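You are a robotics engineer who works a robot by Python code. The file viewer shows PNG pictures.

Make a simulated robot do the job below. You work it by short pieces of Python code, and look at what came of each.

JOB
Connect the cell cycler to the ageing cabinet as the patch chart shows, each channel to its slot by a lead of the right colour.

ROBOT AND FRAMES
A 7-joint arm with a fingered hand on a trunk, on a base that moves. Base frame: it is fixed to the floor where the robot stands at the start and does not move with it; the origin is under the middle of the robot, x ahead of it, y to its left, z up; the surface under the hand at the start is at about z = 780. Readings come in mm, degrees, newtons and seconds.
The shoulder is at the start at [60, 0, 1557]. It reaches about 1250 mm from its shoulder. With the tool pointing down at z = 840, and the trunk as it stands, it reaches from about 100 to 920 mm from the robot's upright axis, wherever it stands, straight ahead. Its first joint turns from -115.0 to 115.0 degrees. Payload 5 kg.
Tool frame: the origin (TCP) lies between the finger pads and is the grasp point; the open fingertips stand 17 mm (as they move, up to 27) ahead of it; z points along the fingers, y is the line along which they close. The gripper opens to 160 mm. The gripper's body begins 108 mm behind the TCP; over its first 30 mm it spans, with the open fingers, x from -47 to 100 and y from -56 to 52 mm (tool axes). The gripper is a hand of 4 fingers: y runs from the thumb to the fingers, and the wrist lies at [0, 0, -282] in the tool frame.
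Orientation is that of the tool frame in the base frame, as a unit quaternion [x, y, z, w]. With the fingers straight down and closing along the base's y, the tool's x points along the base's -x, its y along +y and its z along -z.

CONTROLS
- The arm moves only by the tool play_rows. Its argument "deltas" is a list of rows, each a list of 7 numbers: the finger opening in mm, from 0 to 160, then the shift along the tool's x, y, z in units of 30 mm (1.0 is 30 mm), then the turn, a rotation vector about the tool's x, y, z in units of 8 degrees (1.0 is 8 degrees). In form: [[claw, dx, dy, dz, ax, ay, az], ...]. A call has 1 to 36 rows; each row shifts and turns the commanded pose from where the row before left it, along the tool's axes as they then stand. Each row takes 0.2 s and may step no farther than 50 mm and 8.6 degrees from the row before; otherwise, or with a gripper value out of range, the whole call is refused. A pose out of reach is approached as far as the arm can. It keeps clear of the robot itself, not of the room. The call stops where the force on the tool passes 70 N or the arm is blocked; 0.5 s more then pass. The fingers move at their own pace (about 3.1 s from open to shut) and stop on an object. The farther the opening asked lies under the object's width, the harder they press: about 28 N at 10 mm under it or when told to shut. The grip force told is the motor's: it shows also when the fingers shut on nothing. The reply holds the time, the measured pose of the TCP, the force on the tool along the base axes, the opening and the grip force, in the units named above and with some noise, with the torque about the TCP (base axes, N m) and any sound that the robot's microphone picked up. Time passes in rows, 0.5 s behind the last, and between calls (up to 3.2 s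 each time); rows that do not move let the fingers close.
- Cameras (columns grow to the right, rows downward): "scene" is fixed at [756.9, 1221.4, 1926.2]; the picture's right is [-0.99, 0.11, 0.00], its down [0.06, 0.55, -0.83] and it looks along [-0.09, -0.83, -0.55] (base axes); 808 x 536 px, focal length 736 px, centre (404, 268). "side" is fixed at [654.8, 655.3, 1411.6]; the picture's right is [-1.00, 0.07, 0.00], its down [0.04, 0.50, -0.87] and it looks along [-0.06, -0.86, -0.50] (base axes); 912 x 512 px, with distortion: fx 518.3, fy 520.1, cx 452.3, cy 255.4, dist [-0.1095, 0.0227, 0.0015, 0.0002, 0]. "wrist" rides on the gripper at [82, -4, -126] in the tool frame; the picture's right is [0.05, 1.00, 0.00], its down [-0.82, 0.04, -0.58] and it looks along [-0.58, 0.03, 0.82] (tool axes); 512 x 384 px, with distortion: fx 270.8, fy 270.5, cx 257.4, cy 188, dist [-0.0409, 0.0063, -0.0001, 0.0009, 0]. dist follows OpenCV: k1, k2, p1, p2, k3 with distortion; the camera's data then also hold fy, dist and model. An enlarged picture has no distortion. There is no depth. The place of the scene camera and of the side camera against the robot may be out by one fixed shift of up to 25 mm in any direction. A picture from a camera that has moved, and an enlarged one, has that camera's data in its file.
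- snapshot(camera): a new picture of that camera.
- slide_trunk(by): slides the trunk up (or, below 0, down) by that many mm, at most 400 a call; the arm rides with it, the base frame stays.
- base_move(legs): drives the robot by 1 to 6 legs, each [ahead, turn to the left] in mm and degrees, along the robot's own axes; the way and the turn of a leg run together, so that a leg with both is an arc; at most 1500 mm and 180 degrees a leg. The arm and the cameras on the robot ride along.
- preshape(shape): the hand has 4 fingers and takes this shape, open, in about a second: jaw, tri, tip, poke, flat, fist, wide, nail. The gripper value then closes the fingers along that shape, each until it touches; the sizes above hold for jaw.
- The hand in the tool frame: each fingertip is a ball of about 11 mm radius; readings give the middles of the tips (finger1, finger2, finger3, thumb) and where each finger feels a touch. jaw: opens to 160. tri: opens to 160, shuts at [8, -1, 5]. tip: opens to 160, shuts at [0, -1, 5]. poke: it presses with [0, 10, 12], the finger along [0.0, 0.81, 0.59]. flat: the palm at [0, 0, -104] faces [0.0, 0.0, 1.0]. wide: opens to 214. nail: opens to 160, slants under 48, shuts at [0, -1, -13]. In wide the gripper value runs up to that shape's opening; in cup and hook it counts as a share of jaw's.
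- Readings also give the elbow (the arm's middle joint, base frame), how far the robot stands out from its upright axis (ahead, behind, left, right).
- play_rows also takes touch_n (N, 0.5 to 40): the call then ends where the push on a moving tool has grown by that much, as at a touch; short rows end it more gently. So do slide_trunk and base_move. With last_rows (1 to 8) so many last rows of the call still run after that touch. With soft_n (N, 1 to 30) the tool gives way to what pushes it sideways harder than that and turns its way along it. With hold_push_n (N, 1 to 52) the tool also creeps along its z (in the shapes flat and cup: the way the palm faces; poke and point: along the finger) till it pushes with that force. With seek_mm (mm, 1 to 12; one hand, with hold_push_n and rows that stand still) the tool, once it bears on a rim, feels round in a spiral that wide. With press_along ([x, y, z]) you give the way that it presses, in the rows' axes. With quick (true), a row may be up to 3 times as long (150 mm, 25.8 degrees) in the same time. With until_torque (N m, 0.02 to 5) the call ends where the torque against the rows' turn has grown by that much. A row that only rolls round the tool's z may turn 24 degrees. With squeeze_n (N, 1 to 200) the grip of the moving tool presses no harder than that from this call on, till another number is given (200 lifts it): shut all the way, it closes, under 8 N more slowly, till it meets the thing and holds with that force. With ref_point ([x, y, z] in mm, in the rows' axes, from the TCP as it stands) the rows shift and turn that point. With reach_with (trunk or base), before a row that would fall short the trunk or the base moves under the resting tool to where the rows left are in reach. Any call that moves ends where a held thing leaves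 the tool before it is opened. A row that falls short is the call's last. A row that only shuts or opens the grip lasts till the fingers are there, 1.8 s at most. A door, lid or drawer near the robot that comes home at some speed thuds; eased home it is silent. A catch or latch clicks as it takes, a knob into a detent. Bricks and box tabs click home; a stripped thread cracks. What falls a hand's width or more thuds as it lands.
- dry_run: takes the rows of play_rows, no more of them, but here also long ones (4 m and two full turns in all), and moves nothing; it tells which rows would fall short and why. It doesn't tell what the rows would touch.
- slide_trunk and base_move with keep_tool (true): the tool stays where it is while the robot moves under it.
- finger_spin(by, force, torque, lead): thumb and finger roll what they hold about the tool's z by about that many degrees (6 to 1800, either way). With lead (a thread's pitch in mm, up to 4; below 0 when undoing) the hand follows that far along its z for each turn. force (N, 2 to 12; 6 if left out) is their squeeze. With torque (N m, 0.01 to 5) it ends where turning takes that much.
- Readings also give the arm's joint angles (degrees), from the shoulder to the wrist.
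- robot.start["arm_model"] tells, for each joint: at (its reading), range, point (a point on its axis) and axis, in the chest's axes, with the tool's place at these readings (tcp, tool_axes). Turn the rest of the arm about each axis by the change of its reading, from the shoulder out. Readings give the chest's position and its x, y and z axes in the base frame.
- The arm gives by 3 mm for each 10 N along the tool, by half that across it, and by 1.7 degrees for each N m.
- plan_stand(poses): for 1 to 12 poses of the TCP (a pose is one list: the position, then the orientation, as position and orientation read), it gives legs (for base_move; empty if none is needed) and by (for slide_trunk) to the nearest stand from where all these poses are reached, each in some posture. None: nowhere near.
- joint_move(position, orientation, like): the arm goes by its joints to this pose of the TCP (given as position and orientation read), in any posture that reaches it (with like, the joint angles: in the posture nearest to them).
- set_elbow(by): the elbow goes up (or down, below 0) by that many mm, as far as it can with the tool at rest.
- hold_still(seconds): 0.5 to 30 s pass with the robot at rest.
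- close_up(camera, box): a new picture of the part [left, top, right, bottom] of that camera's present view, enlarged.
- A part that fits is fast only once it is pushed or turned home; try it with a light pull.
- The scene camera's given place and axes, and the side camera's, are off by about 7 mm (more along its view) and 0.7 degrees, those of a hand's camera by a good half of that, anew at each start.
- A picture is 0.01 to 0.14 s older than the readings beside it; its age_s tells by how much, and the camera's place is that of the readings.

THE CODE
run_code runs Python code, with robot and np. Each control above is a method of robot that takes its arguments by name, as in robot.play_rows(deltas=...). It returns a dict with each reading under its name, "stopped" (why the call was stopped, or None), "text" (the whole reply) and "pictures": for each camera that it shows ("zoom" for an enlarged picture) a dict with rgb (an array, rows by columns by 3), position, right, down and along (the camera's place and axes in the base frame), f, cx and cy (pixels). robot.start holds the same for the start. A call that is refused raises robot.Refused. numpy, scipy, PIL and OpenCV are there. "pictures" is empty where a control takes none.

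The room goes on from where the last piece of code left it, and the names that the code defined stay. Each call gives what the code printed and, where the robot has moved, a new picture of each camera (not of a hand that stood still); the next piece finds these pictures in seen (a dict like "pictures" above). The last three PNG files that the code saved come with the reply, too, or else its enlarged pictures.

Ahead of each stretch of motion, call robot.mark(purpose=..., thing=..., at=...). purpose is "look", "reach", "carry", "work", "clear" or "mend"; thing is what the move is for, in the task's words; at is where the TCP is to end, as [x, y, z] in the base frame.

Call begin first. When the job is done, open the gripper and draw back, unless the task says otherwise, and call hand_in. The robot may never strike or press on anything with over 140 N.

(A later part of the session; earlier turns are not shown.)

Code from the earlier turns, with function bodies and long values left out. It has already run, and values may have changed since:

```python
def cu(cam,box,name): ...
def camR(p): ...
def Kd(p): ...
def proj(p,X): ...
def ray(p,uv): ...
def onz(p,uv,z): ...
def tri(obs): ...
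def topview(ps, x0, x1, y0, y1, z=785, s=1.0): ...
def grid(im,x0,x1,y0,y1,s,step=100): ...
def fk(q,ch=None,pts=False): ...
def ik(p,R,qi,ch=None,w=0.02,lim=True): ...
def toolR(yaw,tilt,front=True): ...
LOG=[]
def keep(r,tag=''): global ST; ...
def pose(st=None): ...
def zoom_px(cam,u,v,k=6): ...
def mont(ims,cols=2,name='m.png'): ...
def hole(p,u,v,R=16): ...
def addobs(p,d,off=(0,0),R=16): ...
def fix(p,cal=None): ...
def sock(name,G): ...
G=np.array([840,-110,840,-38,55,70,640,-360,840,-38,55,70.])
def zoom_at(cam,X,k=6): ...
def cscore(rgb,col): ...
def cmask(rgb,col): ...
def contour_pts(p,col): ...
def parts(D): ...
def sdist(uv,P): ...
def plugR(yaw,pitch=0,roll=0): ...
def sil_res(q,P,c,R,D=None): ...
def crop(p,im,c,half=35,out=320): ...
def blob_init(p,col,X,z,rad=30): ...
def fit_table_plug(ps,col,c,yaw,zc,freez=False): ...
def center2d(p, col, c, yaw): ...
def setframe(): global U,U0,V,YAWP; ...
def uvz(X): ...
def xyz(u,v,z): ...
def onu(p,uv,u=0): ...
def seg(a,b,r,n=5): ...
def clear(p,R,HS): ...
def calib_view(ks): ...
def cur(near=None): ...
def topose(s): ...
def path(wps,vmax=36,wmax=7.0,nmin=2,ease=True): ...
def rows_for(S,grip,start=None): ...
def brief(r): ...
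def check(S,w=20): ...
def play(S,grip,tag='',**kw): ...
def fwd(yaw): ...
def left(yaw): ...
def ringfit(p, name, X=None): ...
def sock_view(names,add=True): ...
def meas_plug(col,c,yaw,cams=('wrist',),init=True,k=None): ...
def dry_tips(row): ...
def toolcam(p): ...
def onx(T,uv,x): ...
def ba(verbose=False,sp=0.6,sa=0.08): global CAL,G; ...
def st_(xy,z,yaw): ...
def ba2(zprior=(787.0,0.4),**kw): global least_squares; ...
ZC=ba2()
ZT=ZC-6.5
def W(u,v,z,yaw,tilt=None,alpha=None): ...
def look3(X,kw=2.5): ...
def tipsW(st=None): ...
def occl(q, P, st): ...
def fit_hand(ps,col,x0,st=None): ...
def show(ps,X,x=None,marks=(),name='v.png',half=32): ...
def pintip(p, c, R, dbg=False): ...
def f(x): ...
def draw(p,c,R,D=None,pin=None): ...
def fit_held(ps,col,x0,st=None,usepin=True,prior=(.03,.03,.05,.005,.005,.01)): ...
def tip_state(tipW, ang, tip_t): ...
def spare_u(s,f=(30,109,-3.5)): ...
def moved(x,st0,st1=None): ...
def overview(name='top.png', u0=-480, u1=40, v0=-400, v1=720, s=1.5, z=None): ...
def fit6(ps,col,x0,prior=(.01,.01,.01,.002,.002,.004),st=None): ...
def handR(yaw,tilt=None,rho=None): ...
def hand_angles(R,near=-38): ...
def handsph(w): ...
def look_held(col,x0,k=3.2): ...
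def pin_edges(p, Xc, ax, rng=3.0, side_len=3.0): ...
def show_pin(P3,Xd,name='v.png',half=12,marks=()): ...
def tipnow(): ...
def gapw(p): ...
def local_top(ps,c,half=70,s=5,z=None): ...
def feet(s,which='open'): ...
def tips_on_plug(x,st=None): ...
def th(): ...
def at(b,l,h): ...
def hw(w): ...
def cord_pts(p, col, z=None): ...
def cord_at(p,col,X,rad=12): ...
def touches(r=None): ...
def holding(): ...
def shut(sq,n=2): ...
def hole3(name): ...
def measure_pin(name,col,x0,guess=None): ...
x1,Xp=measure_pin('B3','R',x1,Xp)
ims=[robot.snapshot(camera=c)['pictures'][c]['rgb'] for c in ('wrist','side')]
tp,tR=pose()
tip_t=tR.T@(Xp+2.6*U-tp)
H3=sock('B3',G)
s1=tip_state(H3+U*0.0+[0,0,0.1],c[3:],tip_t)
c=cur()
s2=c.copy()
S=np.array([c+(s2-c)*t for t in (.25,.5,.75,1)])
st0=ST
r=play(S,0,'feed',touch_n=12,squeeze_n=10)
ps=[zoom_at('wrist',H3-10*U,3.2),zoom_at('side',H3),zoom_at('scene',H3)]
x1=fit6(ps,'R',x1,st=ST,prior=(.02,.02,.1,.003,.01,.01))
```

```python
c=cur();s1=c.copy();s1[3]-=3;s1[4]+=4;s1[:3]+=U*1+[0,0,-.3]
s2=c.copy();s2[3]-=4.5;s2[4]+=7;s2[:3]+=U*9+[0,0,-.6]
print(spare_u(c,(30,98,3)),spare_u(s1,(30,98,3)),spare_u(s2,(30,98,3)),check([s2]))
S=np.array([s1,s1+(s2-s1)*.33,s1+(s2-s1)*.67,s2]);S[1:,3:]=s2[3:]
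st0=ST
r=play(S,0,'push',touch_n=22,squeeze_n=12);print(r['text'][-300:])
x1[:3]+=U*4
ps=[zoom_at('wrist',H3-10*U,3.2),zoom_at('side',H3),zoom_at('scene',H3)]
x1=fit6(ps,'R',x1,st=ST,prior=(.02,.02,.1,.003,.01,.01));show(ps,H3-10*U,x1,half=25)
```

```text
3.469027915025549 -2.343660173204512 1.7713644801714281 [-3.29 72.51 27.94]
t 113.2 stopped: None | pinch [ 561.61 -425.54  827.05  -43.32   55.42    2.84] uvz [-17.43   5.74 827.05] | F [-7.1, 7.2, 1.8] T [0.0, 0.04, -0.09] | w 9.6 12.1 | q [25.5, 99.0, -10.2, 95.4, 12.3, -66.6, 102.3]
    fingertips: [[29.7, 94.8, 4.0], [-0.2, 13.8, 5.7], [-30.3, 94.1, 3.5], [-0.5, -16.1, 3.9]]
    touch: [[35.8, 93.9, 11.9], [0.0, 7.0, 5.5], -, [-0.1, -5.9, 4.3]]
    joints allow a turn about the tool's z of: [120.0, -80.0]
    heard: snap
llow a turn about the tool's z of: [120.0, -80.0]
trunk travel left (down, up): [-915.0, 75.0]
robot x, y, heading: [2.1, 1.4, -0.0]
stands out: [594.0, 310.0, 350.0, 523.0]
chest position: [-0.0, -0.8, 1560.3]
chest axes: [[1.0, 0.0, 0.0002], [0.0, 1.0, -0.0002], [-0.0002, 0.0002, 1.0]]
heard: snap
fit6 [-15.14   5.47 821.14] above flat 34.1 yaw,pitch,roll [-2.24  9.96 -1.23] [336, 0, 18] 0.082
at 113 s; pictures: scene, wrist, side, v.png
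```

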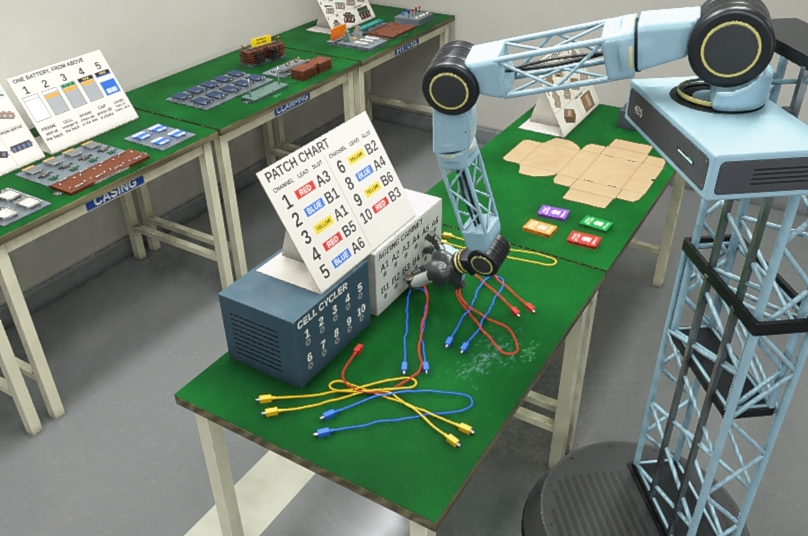

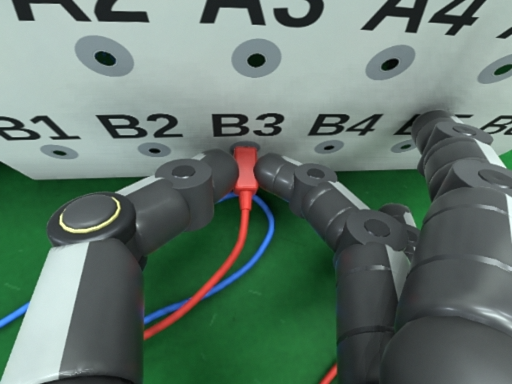

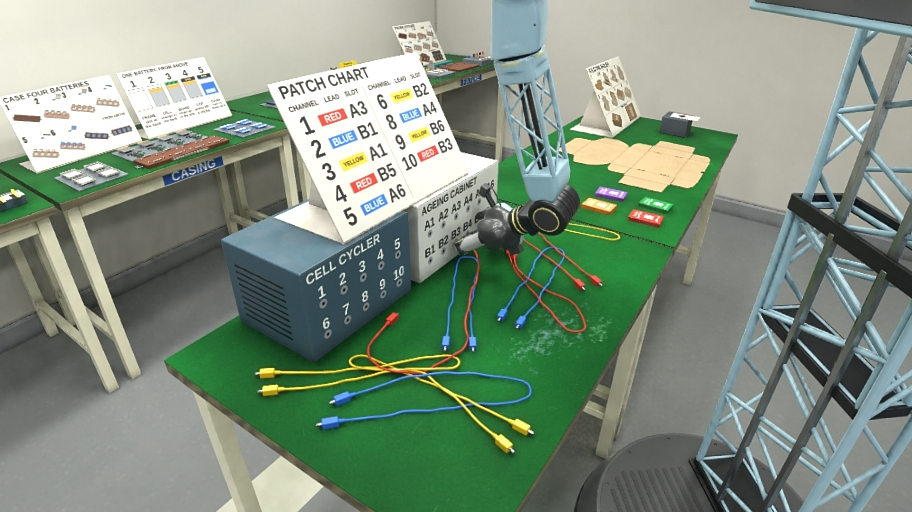

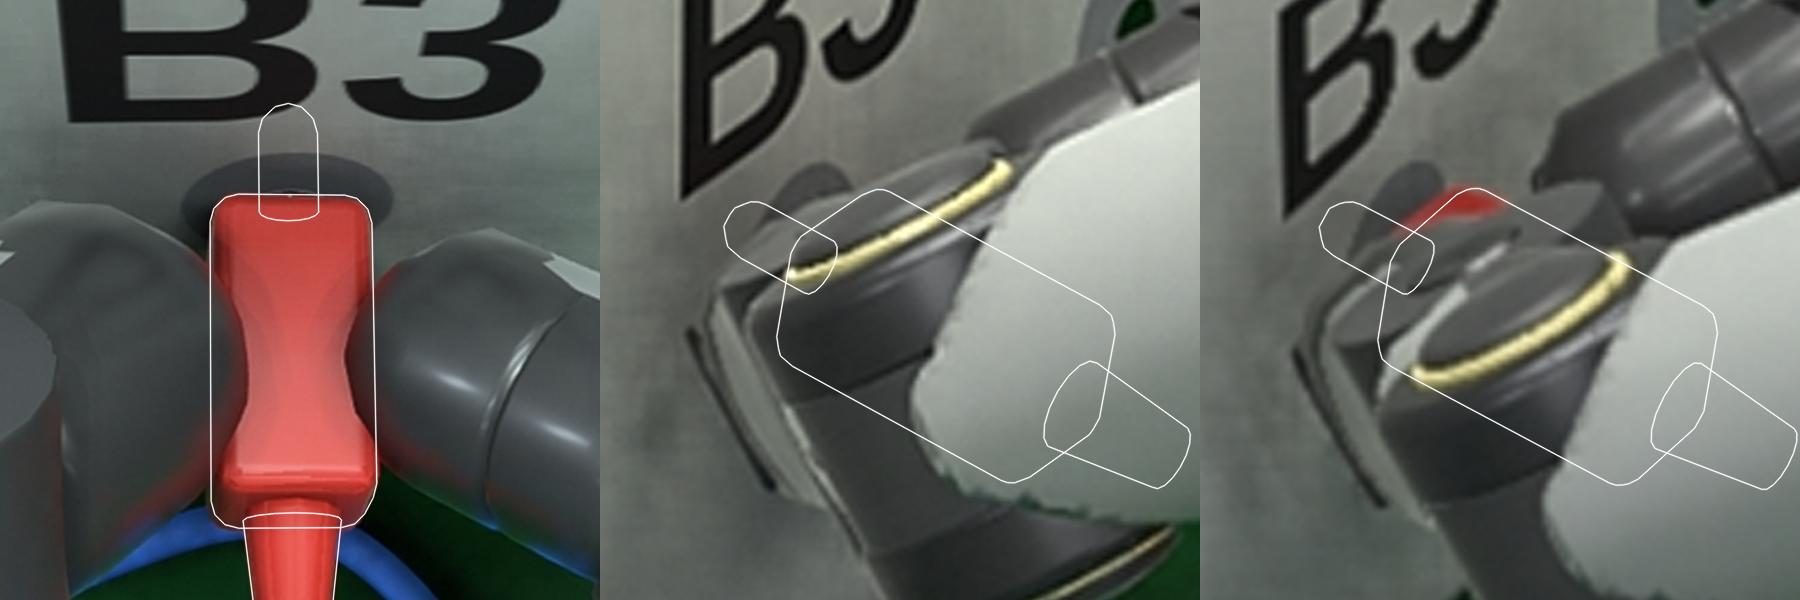

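```python
c=cur();s2=c.copy();s2[:3]+=-U*2.5
S=np.array([c+(s2-c)*.5,s2,s2,s2])
st0=ST
r=play(S,0,'pull');print(r['text'][-300:])
Fu=lambda r=None:uvz(np.array((r or ST)['ft_force']))-uvz(np.zeros(3))
print('F uvz',Fu())
ps=[zoom_at('wrist',H3-10*U,3.2),zoom_at('side',H3),zoom_at('scene',H3)]
x1=fit6(ps,'R',x1,st=ST,prior=(.02,.02,.1,.003,.01,.01));show(ps,H3-10*U,x1,half=25)
```

```text
t 114.1 stopped: None | pinch [ 561.62 -425.35  826.97  -43.29   55.62    2.93] uvz [-17.55   5.9  826.97] | F [-4.7, 4.6, 1.6] T [0.05, 0.06, -0.06] | w 9.6 12.5 | q [25.5, 99.1, -10.1, 95.4, 12.4, -66.8, 102.2]
    mean force: [-4.7, 4.28, 0.67]
    fingertips: [[29.7, 94.8, 4.0], [-0.2, 13.8, 5.7], [-30.3, 94.1, 3.5], [-0.5, -16.1, 3.9]]
    touch: [[36.6, 94.6, 12.9], [0.0, 6.7, 5.1], -, [-1.3, -5.9, 4.2]]
    joints allow a turn about the tool's z of: [120.0, -80.0]
ints allow a turn about the tool's z of: [120.0, -80.0]
trunk travel left (down, up): [-915.0, 75.0]
robot x, y, heading: [2.2, 1.4, -0.0]
stands out: [594.0, 310.0, 350.0, 523.0]
chest position: [0.2, -0.9, 1560.3]
chest axes: [[1.0, -0.0001, 0.0001], [0.0001, 1.0, -0.0002], [-0.0001, 0.0002, 1.0]]
F uvz [-6.53  0.77  1.6 ]
fit6 [-14.89   5.5  820.92] above flat 33.8 yaw,pitch,roll [-2.9   9.91 -1.04] [328, 0, 17] 0.074
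at 114 s; pictures: scene, wrist, side, v.png
```

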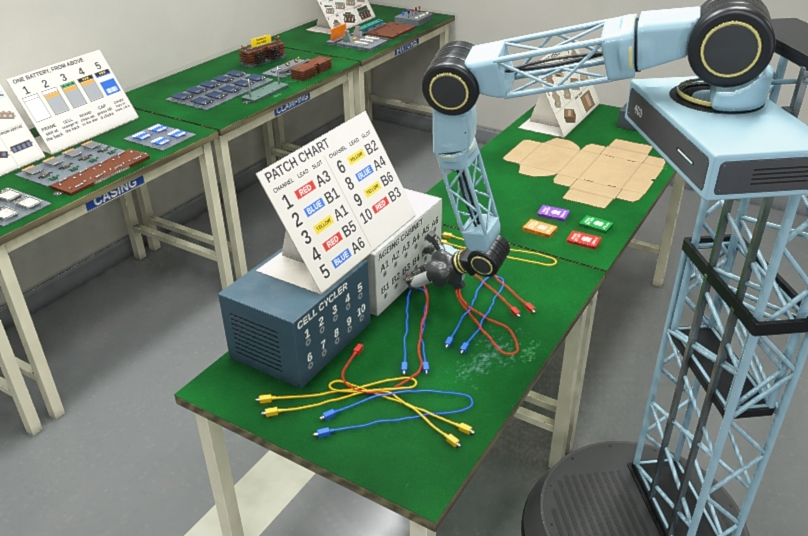

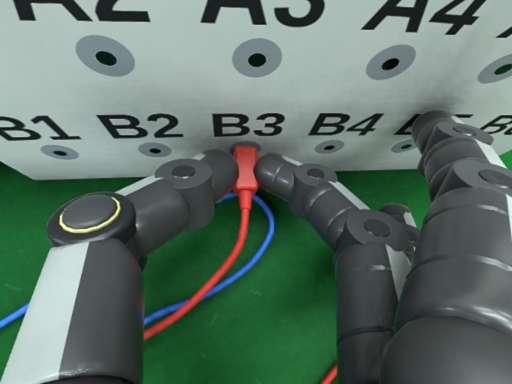

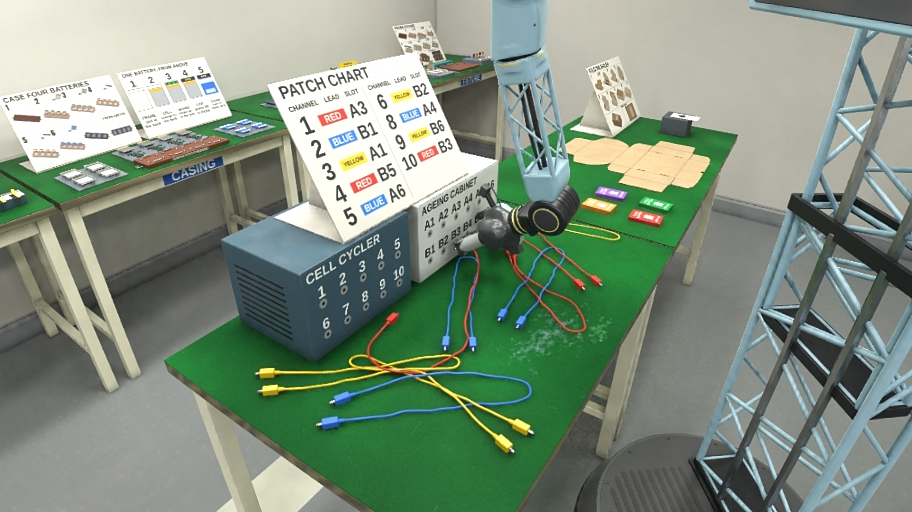

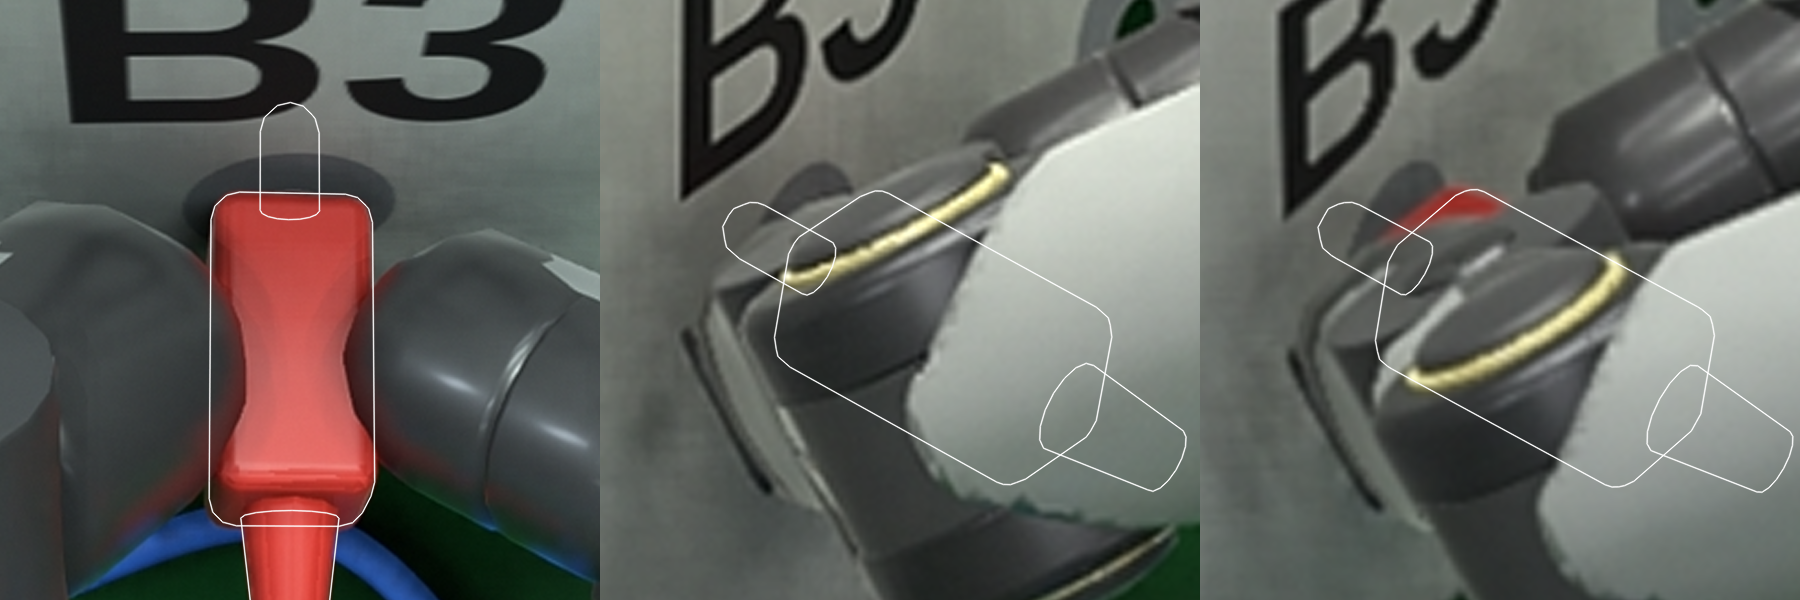

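```python
c=cur();s2=c.copy();s2[:3]+=-U*7+[0,0,.5]
S=np.array([c+(s2-c)*.5,s2,s2,s2])
st0=ST
r=play(S,0,'pull')
print('F uvz',Fu())
ps=[zoom_at('wrist',H3-10*U,3.2),zoom_at('side',H3),zoom_at('scene',H3)]
x1=fit6(ps,'R',x1,st=ST,prior=(.02,.02,.1,.003,.01,.01));show(ps,H3-10*U,x1,half=25)
```

```text
t 115.0 stopped: None | pinch [ 561.94 -425.75  827.68  -43.21   55.77    2.76] uvz [-17.05   5.78 827.68] | F [3.7, -2.5, -1.5] T [-0.02, -0.02, 0.01] | w 8.6 12.1 | q [25.5, 99.2, -10.1, 95.6, 12.3, -67.3, 102.3]
    mean force: [3.3, -3.15, -1.35]
    fingertips: [[29.7, 94.8, 4.0], [-0.2, 13.8, 5.7], [-30.3, 94.1, 3.5], [-0.1, -17.0, 4.0]]
    touch: [-, [0.1, 5.5, 6.6], -, [-1.3, -6.9, 5.6]]
    joints allow a turn about the tool's z of: [120.0, -80.0]
F uvz [ 4.46  0.28 -1.5 ]
fit6 [-14.27   6.54 821.35] above flat 34.3 yaw,pitch,roll [-3.25 13.04 -2.71] [339, 0, 31] 0.086
at 115 s; pictures: scene, wrist, side, v.png
```

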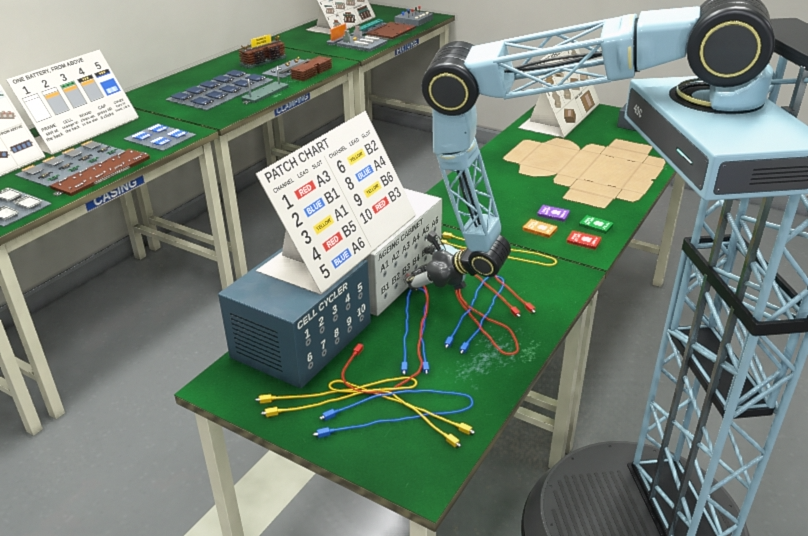

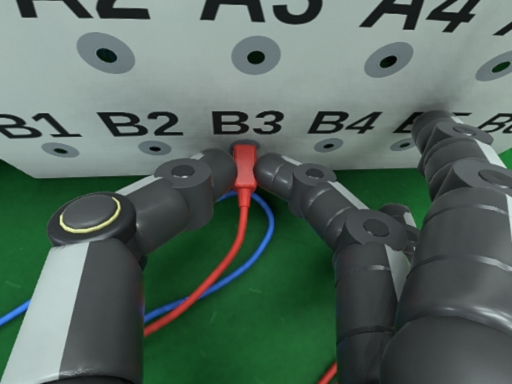

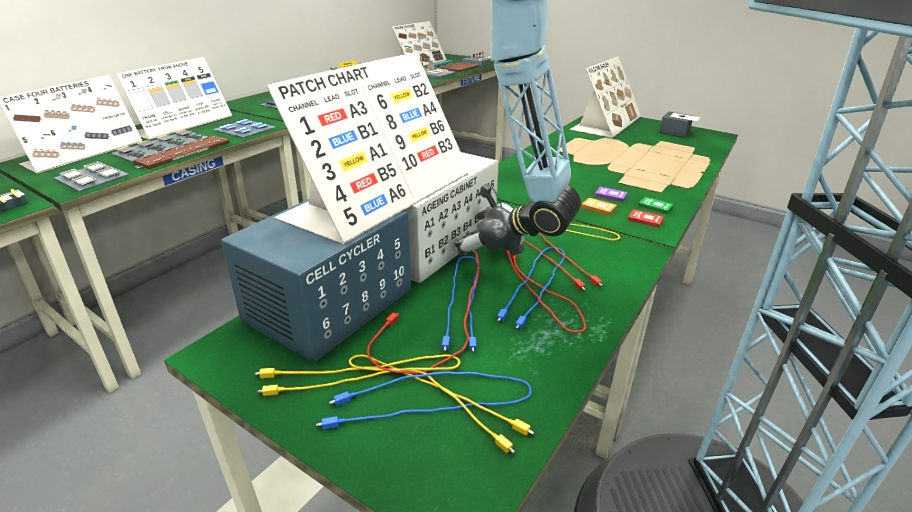

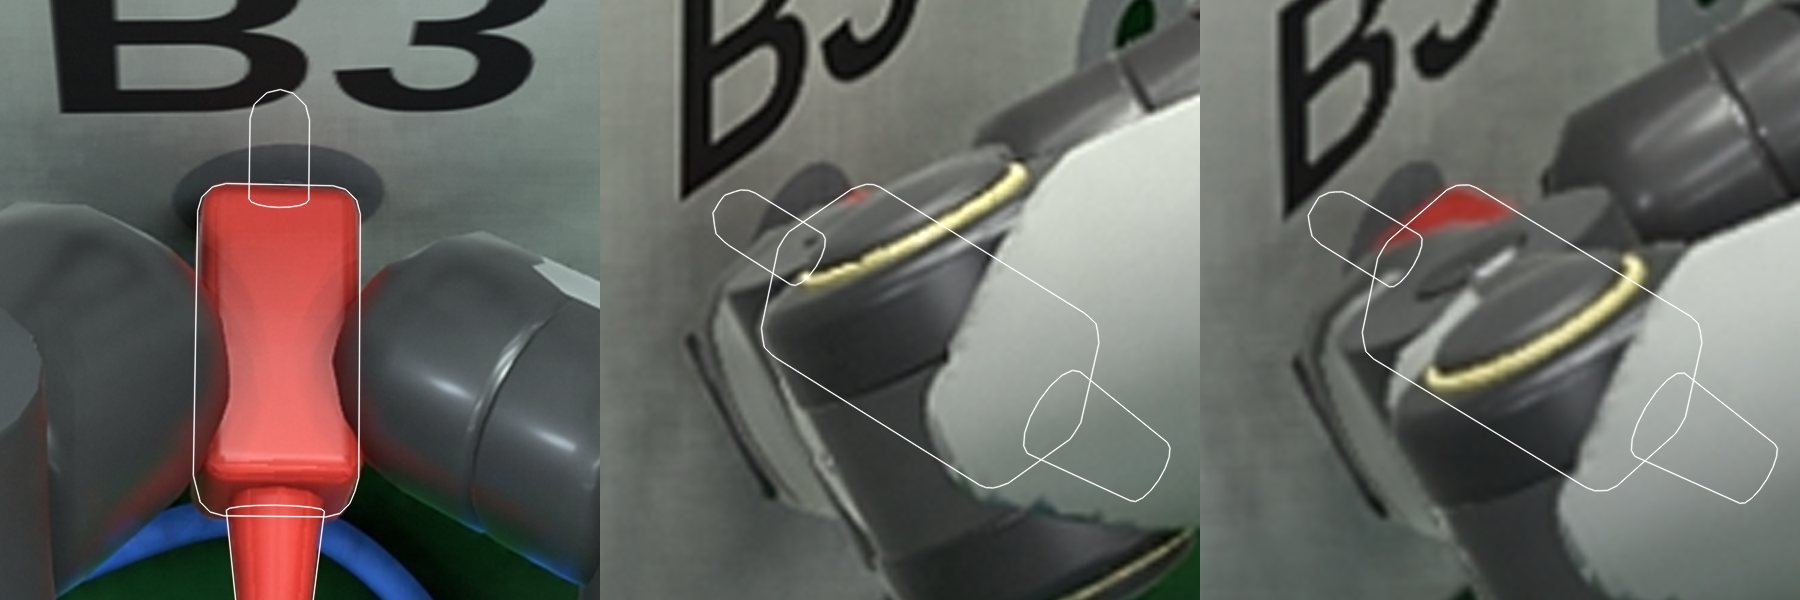

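```python
cA,yA,ims=meas_plug('R',xyz(-33,285,ZC),YAWP-82,('side','scene'))
cB,yB,ims2=meas_plug('B',xyz(-162,282,ZC),YAWP+120,('side','scene'))
cB2,yB2,ims3=meas_plug('B',xyz(-200,262,ZC),YAWP+120,('side','scene'))
mont(ims+ims2,4,'m.png');print(yA-YAWP,yB-YAWP,yB2-YAWP)
a=uvz(cA)
for psi in (-35,-40,-45,-50,-55):
    for t,ro in ((42,2.5),(48,4)):
        print(psi,t,check([W(a[0],a[1],ZT+15.5,YAWP+psi,t,ro)],28))
for tag,s in LOG:
    if tag in('close',) or 'desc' in tag or 'down' in tag or 'touch' in tag:
        tp_,tR_=pose(s);print(tag,s['clock'],s['shape'],s['grip_width'],s['grasp_force'],'h',np.round(tipsW(s)[:,2]-ZT,1),np.round(hand_angles(tR_)[1:],1),s['ft_force'])
```

```text
plug [ 720.34 -189.02  787.08] -121.8 res 0.05 uvz [-36.08 289.98 787.08]
plug [ 617.12 -108.96  787.08] 81.0 res 0.09 uvz [-166.71  290.39  787.08]
plug [ 566.75 -103.4   787.08] 86.7 res 0.09 uvz [-210.01  264.04  787.08]
-84.16003760129692 118.59873219804683 124.36682948640012
-35 42 [ 7.29 48.43  0.51]
-35 48 [ 7.32 60.73 -0.18]
-40 42 [ 5.49 46.52  0.51]
-40 48 [ 5.52 57.64 -0.18]
-45 42 [ 3.13 44.49  0.51]
-45 48 [ 3.84 54.35 -0.18]
-50 42 [-3.08 42.36  0.51]
-50 48 [-0.77 50.9  -0.18]
-55 42 [-9.13 40.15  0.51]
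-55 48 [-7.18 47.31 -0.18]
down 12.7 tip 19.6 0.0 h [52.1 20.5 22.1 21.6] [33.4  0.2] [0.8, 0.3, 0.8]
touch 14.4 tip 18.8 0.0 h [45.3 15.  16.  16.4] [32.6 -0.3] [-0.3, 1.4, 2.0]
close 16.0 tip 8.6 17.8 h [33.2 13.7 10.3 14.9] [32.6  0.2] [-2.2, 0.2, 3.0]
down 34.9 tip 19.7 0.1 h [51.8 23.4 21.1 25.4] [32.4 -1.7] [0.5, 0.2, 0.3]
touch 36.8 tip 19.9 0.0 h [42.  13.7 11.8 15.7] [31.7 -1.7] [-0.8, 0.4, 2.1]
close 37.7 tip 4.8 3.8 h [44.1 13.1 13.6 17. ] [31.7 -1.5] [-1.7, 1.5, 6.0]
down 49.4 tip 19.6 0.2 h [72.7 29.6 24.8 27. ] [58.2  5.2] [0.3, -0.2, 0.2]
touch 51.1 tip 19.6 0.1 h [59.8 20.4 11.9 19.4] [57.7  3.1] [1.0, 0.1, 4.4]
close 55.6 tip 8.5 5.1 h [54.4 19.4 12.2 17.9] [57.6  4.3] [-3.0, 2.1, 5.6]
down 62.4 tip 23.8 0.1 h [76.6 31.6 39.3 29.7] [38.   5.1] [-0.4, 0.4, -0.2]
touch 64.2 tip 22.9 0.1 h [61.5 16.7 24.2 14.7] [38.   5.1] [-1.1, 0.0, 3.7]
close 65.6 tip 7.3 3.3 h [55.7 17.6 21.  17. ] [37.8  5.5] [-0.4, 0.2, 3.8]
setdown 71.5 tip 5.5 3.8 h [52.6 21.  13.9 21.2] [40.3  3.2] [3.3, 0.4, 11.5]
touch 78.1 tip 18.8 0.0 h [54.4 15.3 12.4 14.4] [44.1  2.1] [0.8, 1.5, 1.6]
close 79.4 tip 6.8 3.1 h [49.3 14.4  9.  15.2] [44.2  2.7] [0.8, 0.2, 1.9]
close 89.3 tip 19.1 3.7 h [47.8 15.5  9.1 15.3] [42.   2.7] [0.0, -0.6, 0.7]
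touch 95.6 tip 19.1 0.1 h [56.2 16.2 16.8 15.2] [42.2  2.6] [0.1, 0.5, 1.9]
close 96.9 tip 8.5 3.2 h [51.2 16.  10.3 15.4] [42.2  2.6] [-0.3, 0.4, 0.9]
close 104.1 tip 8.3 5.3 h [53.7 15.3 12.5 15.1] [48.   4.4] [-1.6, 2.9, 2.1]
at 115 s; pictures: m.png
```

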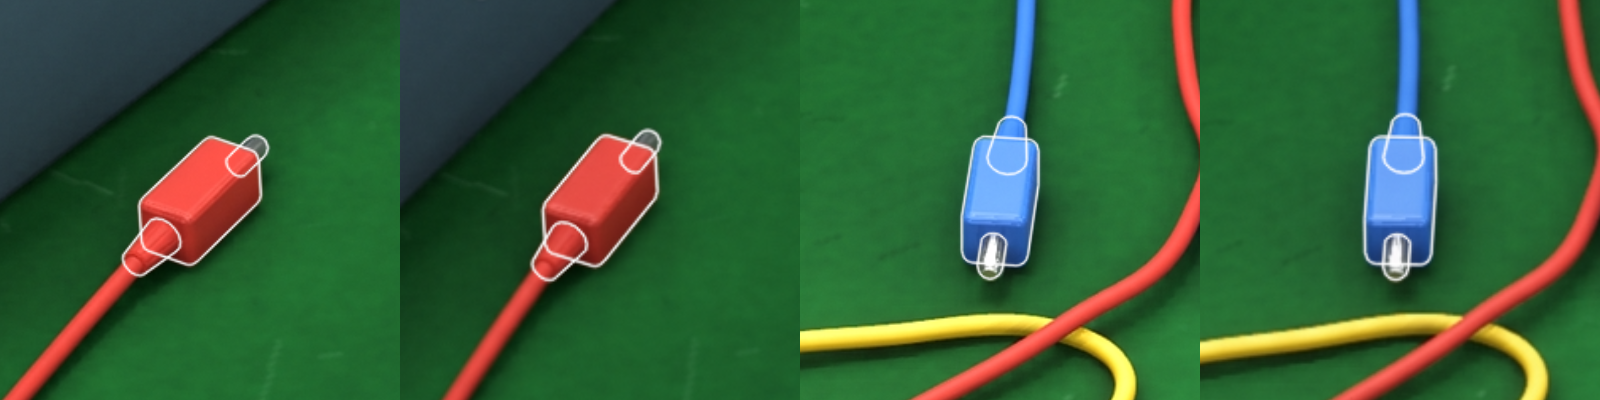

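```python
PLUGGED={'B3':'R'}
def plug_clear(S,w=20,skip=()):
    H=handsph(w);O=[]
    for n in PLUGGED:
        if n in skip: continue
        X=sock(n,G)
        O+=[np.r_[X-U*d,8] for d in (7,13,20)]+[np.r_[X-U*32,4]]
    if not O: return 99
    O=np.array(O);m=[]
    for s in S:
        p,R=topose(s);P=H[:,:3]@R.T+p
        m.append((np.linalg.norm(P[:,None]-O[None,:,:3],axis=2)-H[:,3:4]-O[None,:,3]).min())
    return np.round(m,0)
c=cur();a=uvz(cA)
S=path([c,W(-36,8,848,YAWP-6,53,5),W(-72,120,880,YAWP-20,46,6),W(-52,272,850,YAWP-41,42,5),W(a[0]-3,a[1],ZT+42,YAWP-44,42,4)],vmax=42)
print(len(S),check(S,30),plug_clear(S,24))
g=np.linspace(20,30,len(S))
robot.mark(purpose='clear',thing='red lead plug in slot B3',at=topose(S[2])[0].tolist())
r=keep(robot.play_rows(deltas=[[20,0,0,0,0,0,0]]),'open');brief(r)
robot.mark(purpose='reach',thing='red lead, other plug',at=topose(S[-1])[0].tolist())
r=play(S,g,'reach')
cA,yA,ims=meas_plug('R',cA,yA,('wrist','side','scene'),init=False)
xB=np.r_[H3-13*U,YAWP,0,0];ps=[zoom_at(cm,H3-13*U) for cm in('side','scene')]
xB=fit6(ps,'R',xB);show(ps,H3-13*U,xB,half=30);mont(ims,3,'m.png')
```

```text
11 [ 6.38 46.63 26.26] [  7.  23.  47.  78. 111. 127. 145. 168. 190. 196. 198.]
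t 116.9 stopped: None | pinch [ 561.94 -425.84  827.47  -43.08   55.65    2.75] uvz [-17.     5.71 827.47] | F [0.5, -0.1, 0.7] T [0.01, -0.03, 0.03] | w 20.5 0.1 | q [25.6, 99.1, -10.0, 95.6, 12.3, -67.1, 102.2]
    mean force: [0.17, 0.35, 0.08]
    fingertips: [[29.8, 113.7, -6.5], [-0.3, 20.6, 6.8], [-30.0, 117.5, -8.9], [0.1, -22.2, 3.7]]
    joints allow a turn about the tool's z of: [120.0, -80.0]
t 119.6 stopped: None | pinch [ 714.39 -184.9   822.36  -82.11   42.2     4.35] uvz [-43.31 289.61 822.36] | F [-0.4, 0.3, 0.7] T [-0.01, 0.03, -0.01] | w 27.6 0.0 | q [9.9, 96.5, 14.7, 71.3, 86.2, -54.9, 64.8]
    fingertips: [[29.3, 123.7, -14.9], [0.0, 25.6, 7.8], [-30.8, 125.1, -15.5], [0.6, -26.8, 4.2]]
    joints allow a turn about the tool's z of: [110.0, -230.0]
plug [ 720.04 -188.57  787.08] -122.9 res 0.15 uvz [-36.6  290.15 787.08]
fit6 [-14.09   5.51 822.24] above flat 35.2 yaw,pitch,roll [-1.8   2.31  1.42] [282, 257] 0.072
at 120 s; pictures: scene, wrist, side, v.png, m.png
```

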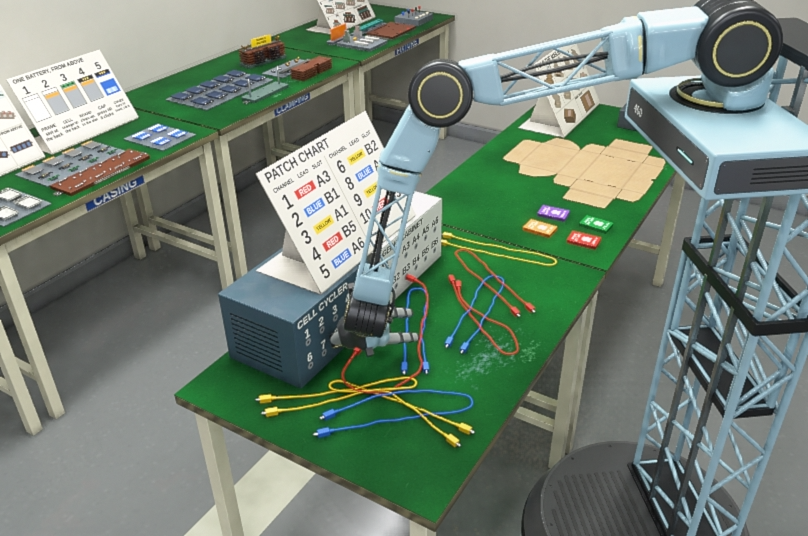

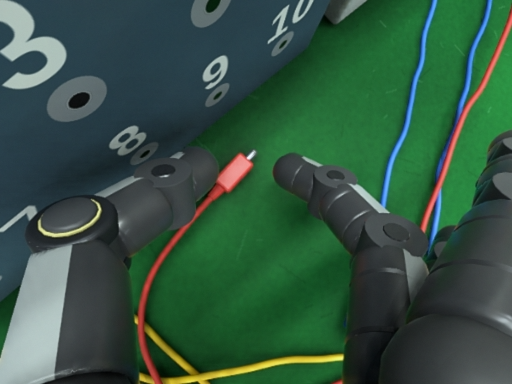

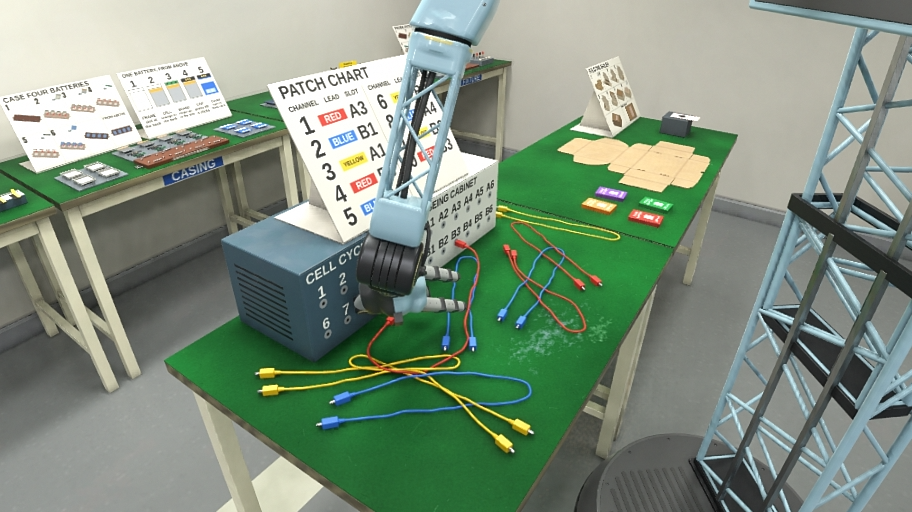

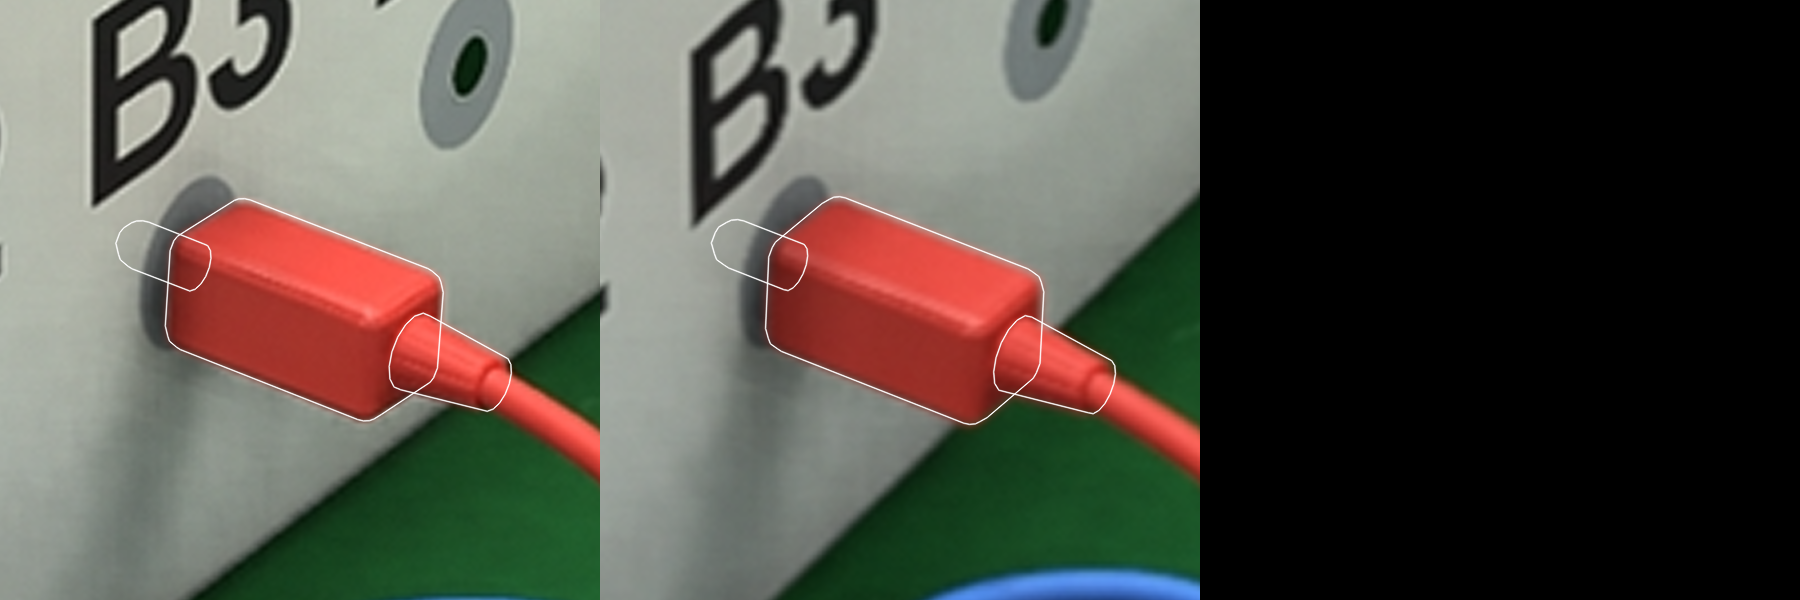

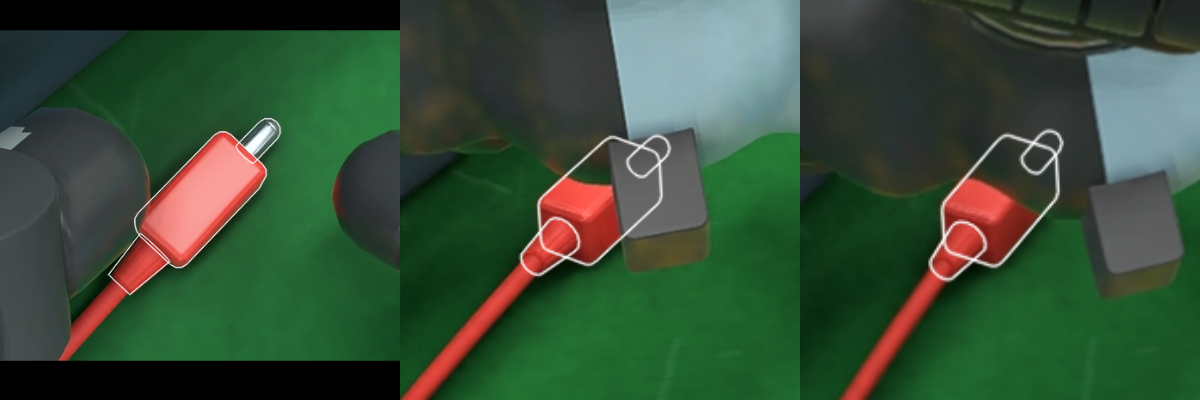

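```python
def pinch_down(X,yaw,w,tilt=42,roll=2.5,h1=27,h2=11.5,tn=2.5):
    c=cur(yaw);s1=np.r_[X[:2],ZT+h1,yaw,tilt,roll];s2=s1.copy();s2[2]=ZT+h2
    n=max(1,int(np.ceil(np.linalg.norm(s1[:3]-c[:3])/5)));m=int(np.ceil((h1-h2)/4))
    S=np.array([c+(s1-c)*(i+1)/n for i in range(n)]+[s1+(s2-s1)*(i+1)/m for i in range(m)])
    r=play(S,w,'touch',touch_n=tn);th();return r
cA=xyz(-36.4,290.1,ZC)
X=cA-fwd(YAWP-84)*1.5
robot.mark(purpose='reach',thing='red lead, other plug',at=[X[0],X[1],ZT+18])
r=pinch_down(X,YAWP-46,30,42,3.2)
cA,yA,ims=meas_plug('R',cA,yA,('wrist',),init=False)
xA=np.r_[cA,yA,0,0];tips_on_plug(xA);mont(ims,1,'m.png')
```

```text
t 121.9 stopped: stopped in row 8: the force on the tool changed by as much as was asked; the commanded pose now lies on the row's line, as far along as the tool got | pinch [ 722.12 -187.58  796.74  -83.08   42.      3.01] uvz [-35.56 292.2  796.74] | F [-0.4, -0.5, 1.4] T [-0.02, -0.02, 0.02] | w 28.5 0.0 | q [9.9, 100.0, 15.0, 66.0, 86.6, -54.4, 64.0]
    fingertips: [[29.3, 123.7, -14.9], [0.0, 25.6, 7.8], [-30.8, 125.1, -15.5], [0.6, -26.8, 4.2]]
    touch: [-, -, -, [-8.3, -31.0, 18.7]]
    joints allow a turn about the tool's z of: [110.0, -230.0]
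   tip heights [57.15 15.57 17.5  15.9 ]
plug [ 720.27 -188.79  787.08] -122.4 res 0.03 uvz [-36.28 290.12 787.08]
finger, thumb in plug frame [ 15.59 -17.85   9.07] [-19.17  21.53   9.4 ] mid [-1.79  1.84  9.24]
at 122 s; pictures: scene, wrist, side, m.png
```

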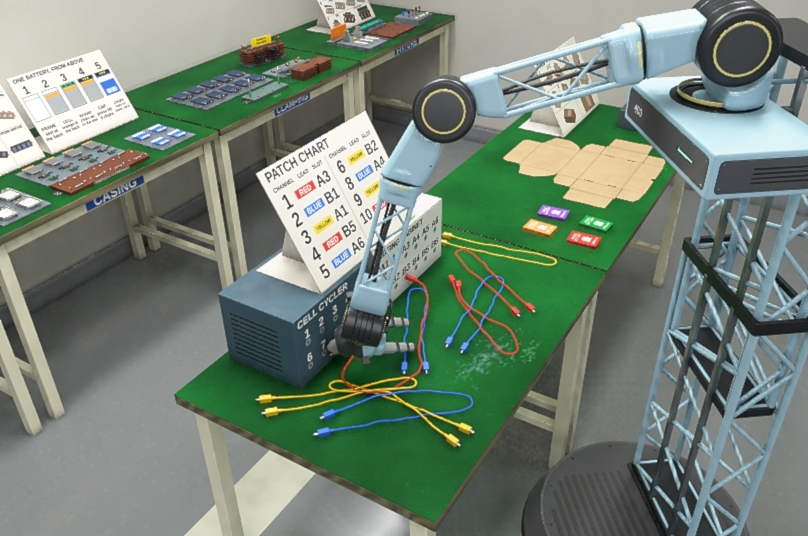

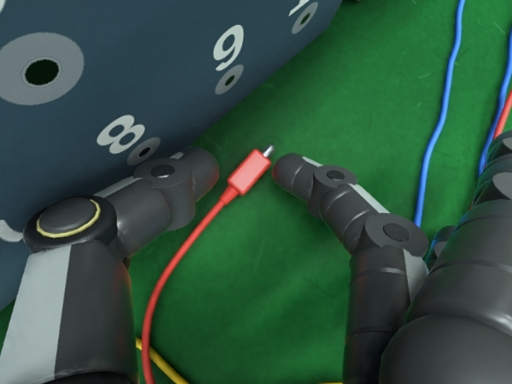

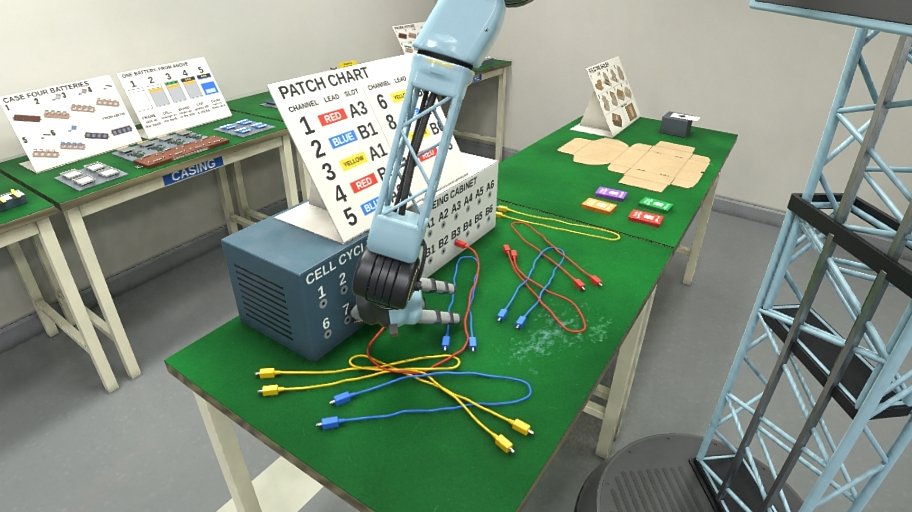

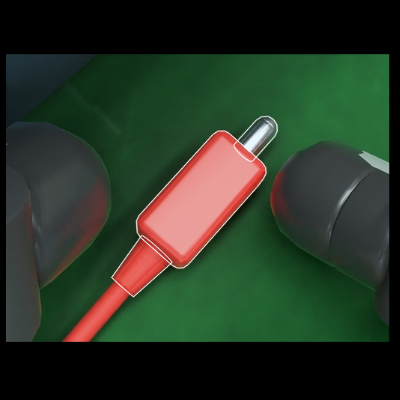

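```python
robot.mark(purpose='reach',thing='red lead, other plug',at=ST['position'])
r=shut(3,2)
print(holding())
cA,yA,ims=meas_plug('R',cA,yA+20,('wrist',),init=False)
xA=np.r_[cA,yA,0,0];ps=[zoom_at('wrist',cA,3.2)];xA=fit6(ps,'R',xA,st=ST,prior=(.02,.02,.3,.003,.02,.02));tips_on_plug(xA);show(ps,cA,xA)
```

```text
t 123.2 stopped: None | pinch [ 722.22 -187.48  796.74  -83.     42.03    3.04] uvz [-35.53 292.35 796.74] | F [-0.7, 0.1, 0.2] T [-0.01, -0.02, 0.02] | w 14.4 2.8 | q [9.9, 100.0, 15.1, 65.9, 86.6, -54.5, 63.9]
    mean force: [0.05, -0.12, 0.58]
    fingertips: [[30.7, 117.4, -8.4], [0.3, 15.9, 6.4], [-30.1, 118.0, -8.7], [0.1, -19.5, 3.6]]
    touch: [-, [0.4, 7.6, 11.4], -, [-5.6, -11.3, 4.7]]
    joints allow a turn about the tool's z of: [110.0, -230.0]
   tip heights [53.   16.32 12.61 16.38]
True
plug [ 722.18 -189.82  787.08] -108.2 res 0.06 uvz [-34.13 290.47 787.08]
fit6 [-34.26 290.59 788.11] above flat 1.0 yaw,pitch,roll [-70.82   2.88  -0.33] [219] 0.029
finger, thumb in plug frame [  6.12 -14.6    8.41] [-10.91  16.54   9.51] mid [-2.4   0.97  8.96]
at 123 s; pictures: scene, wrist, side, v.png
```

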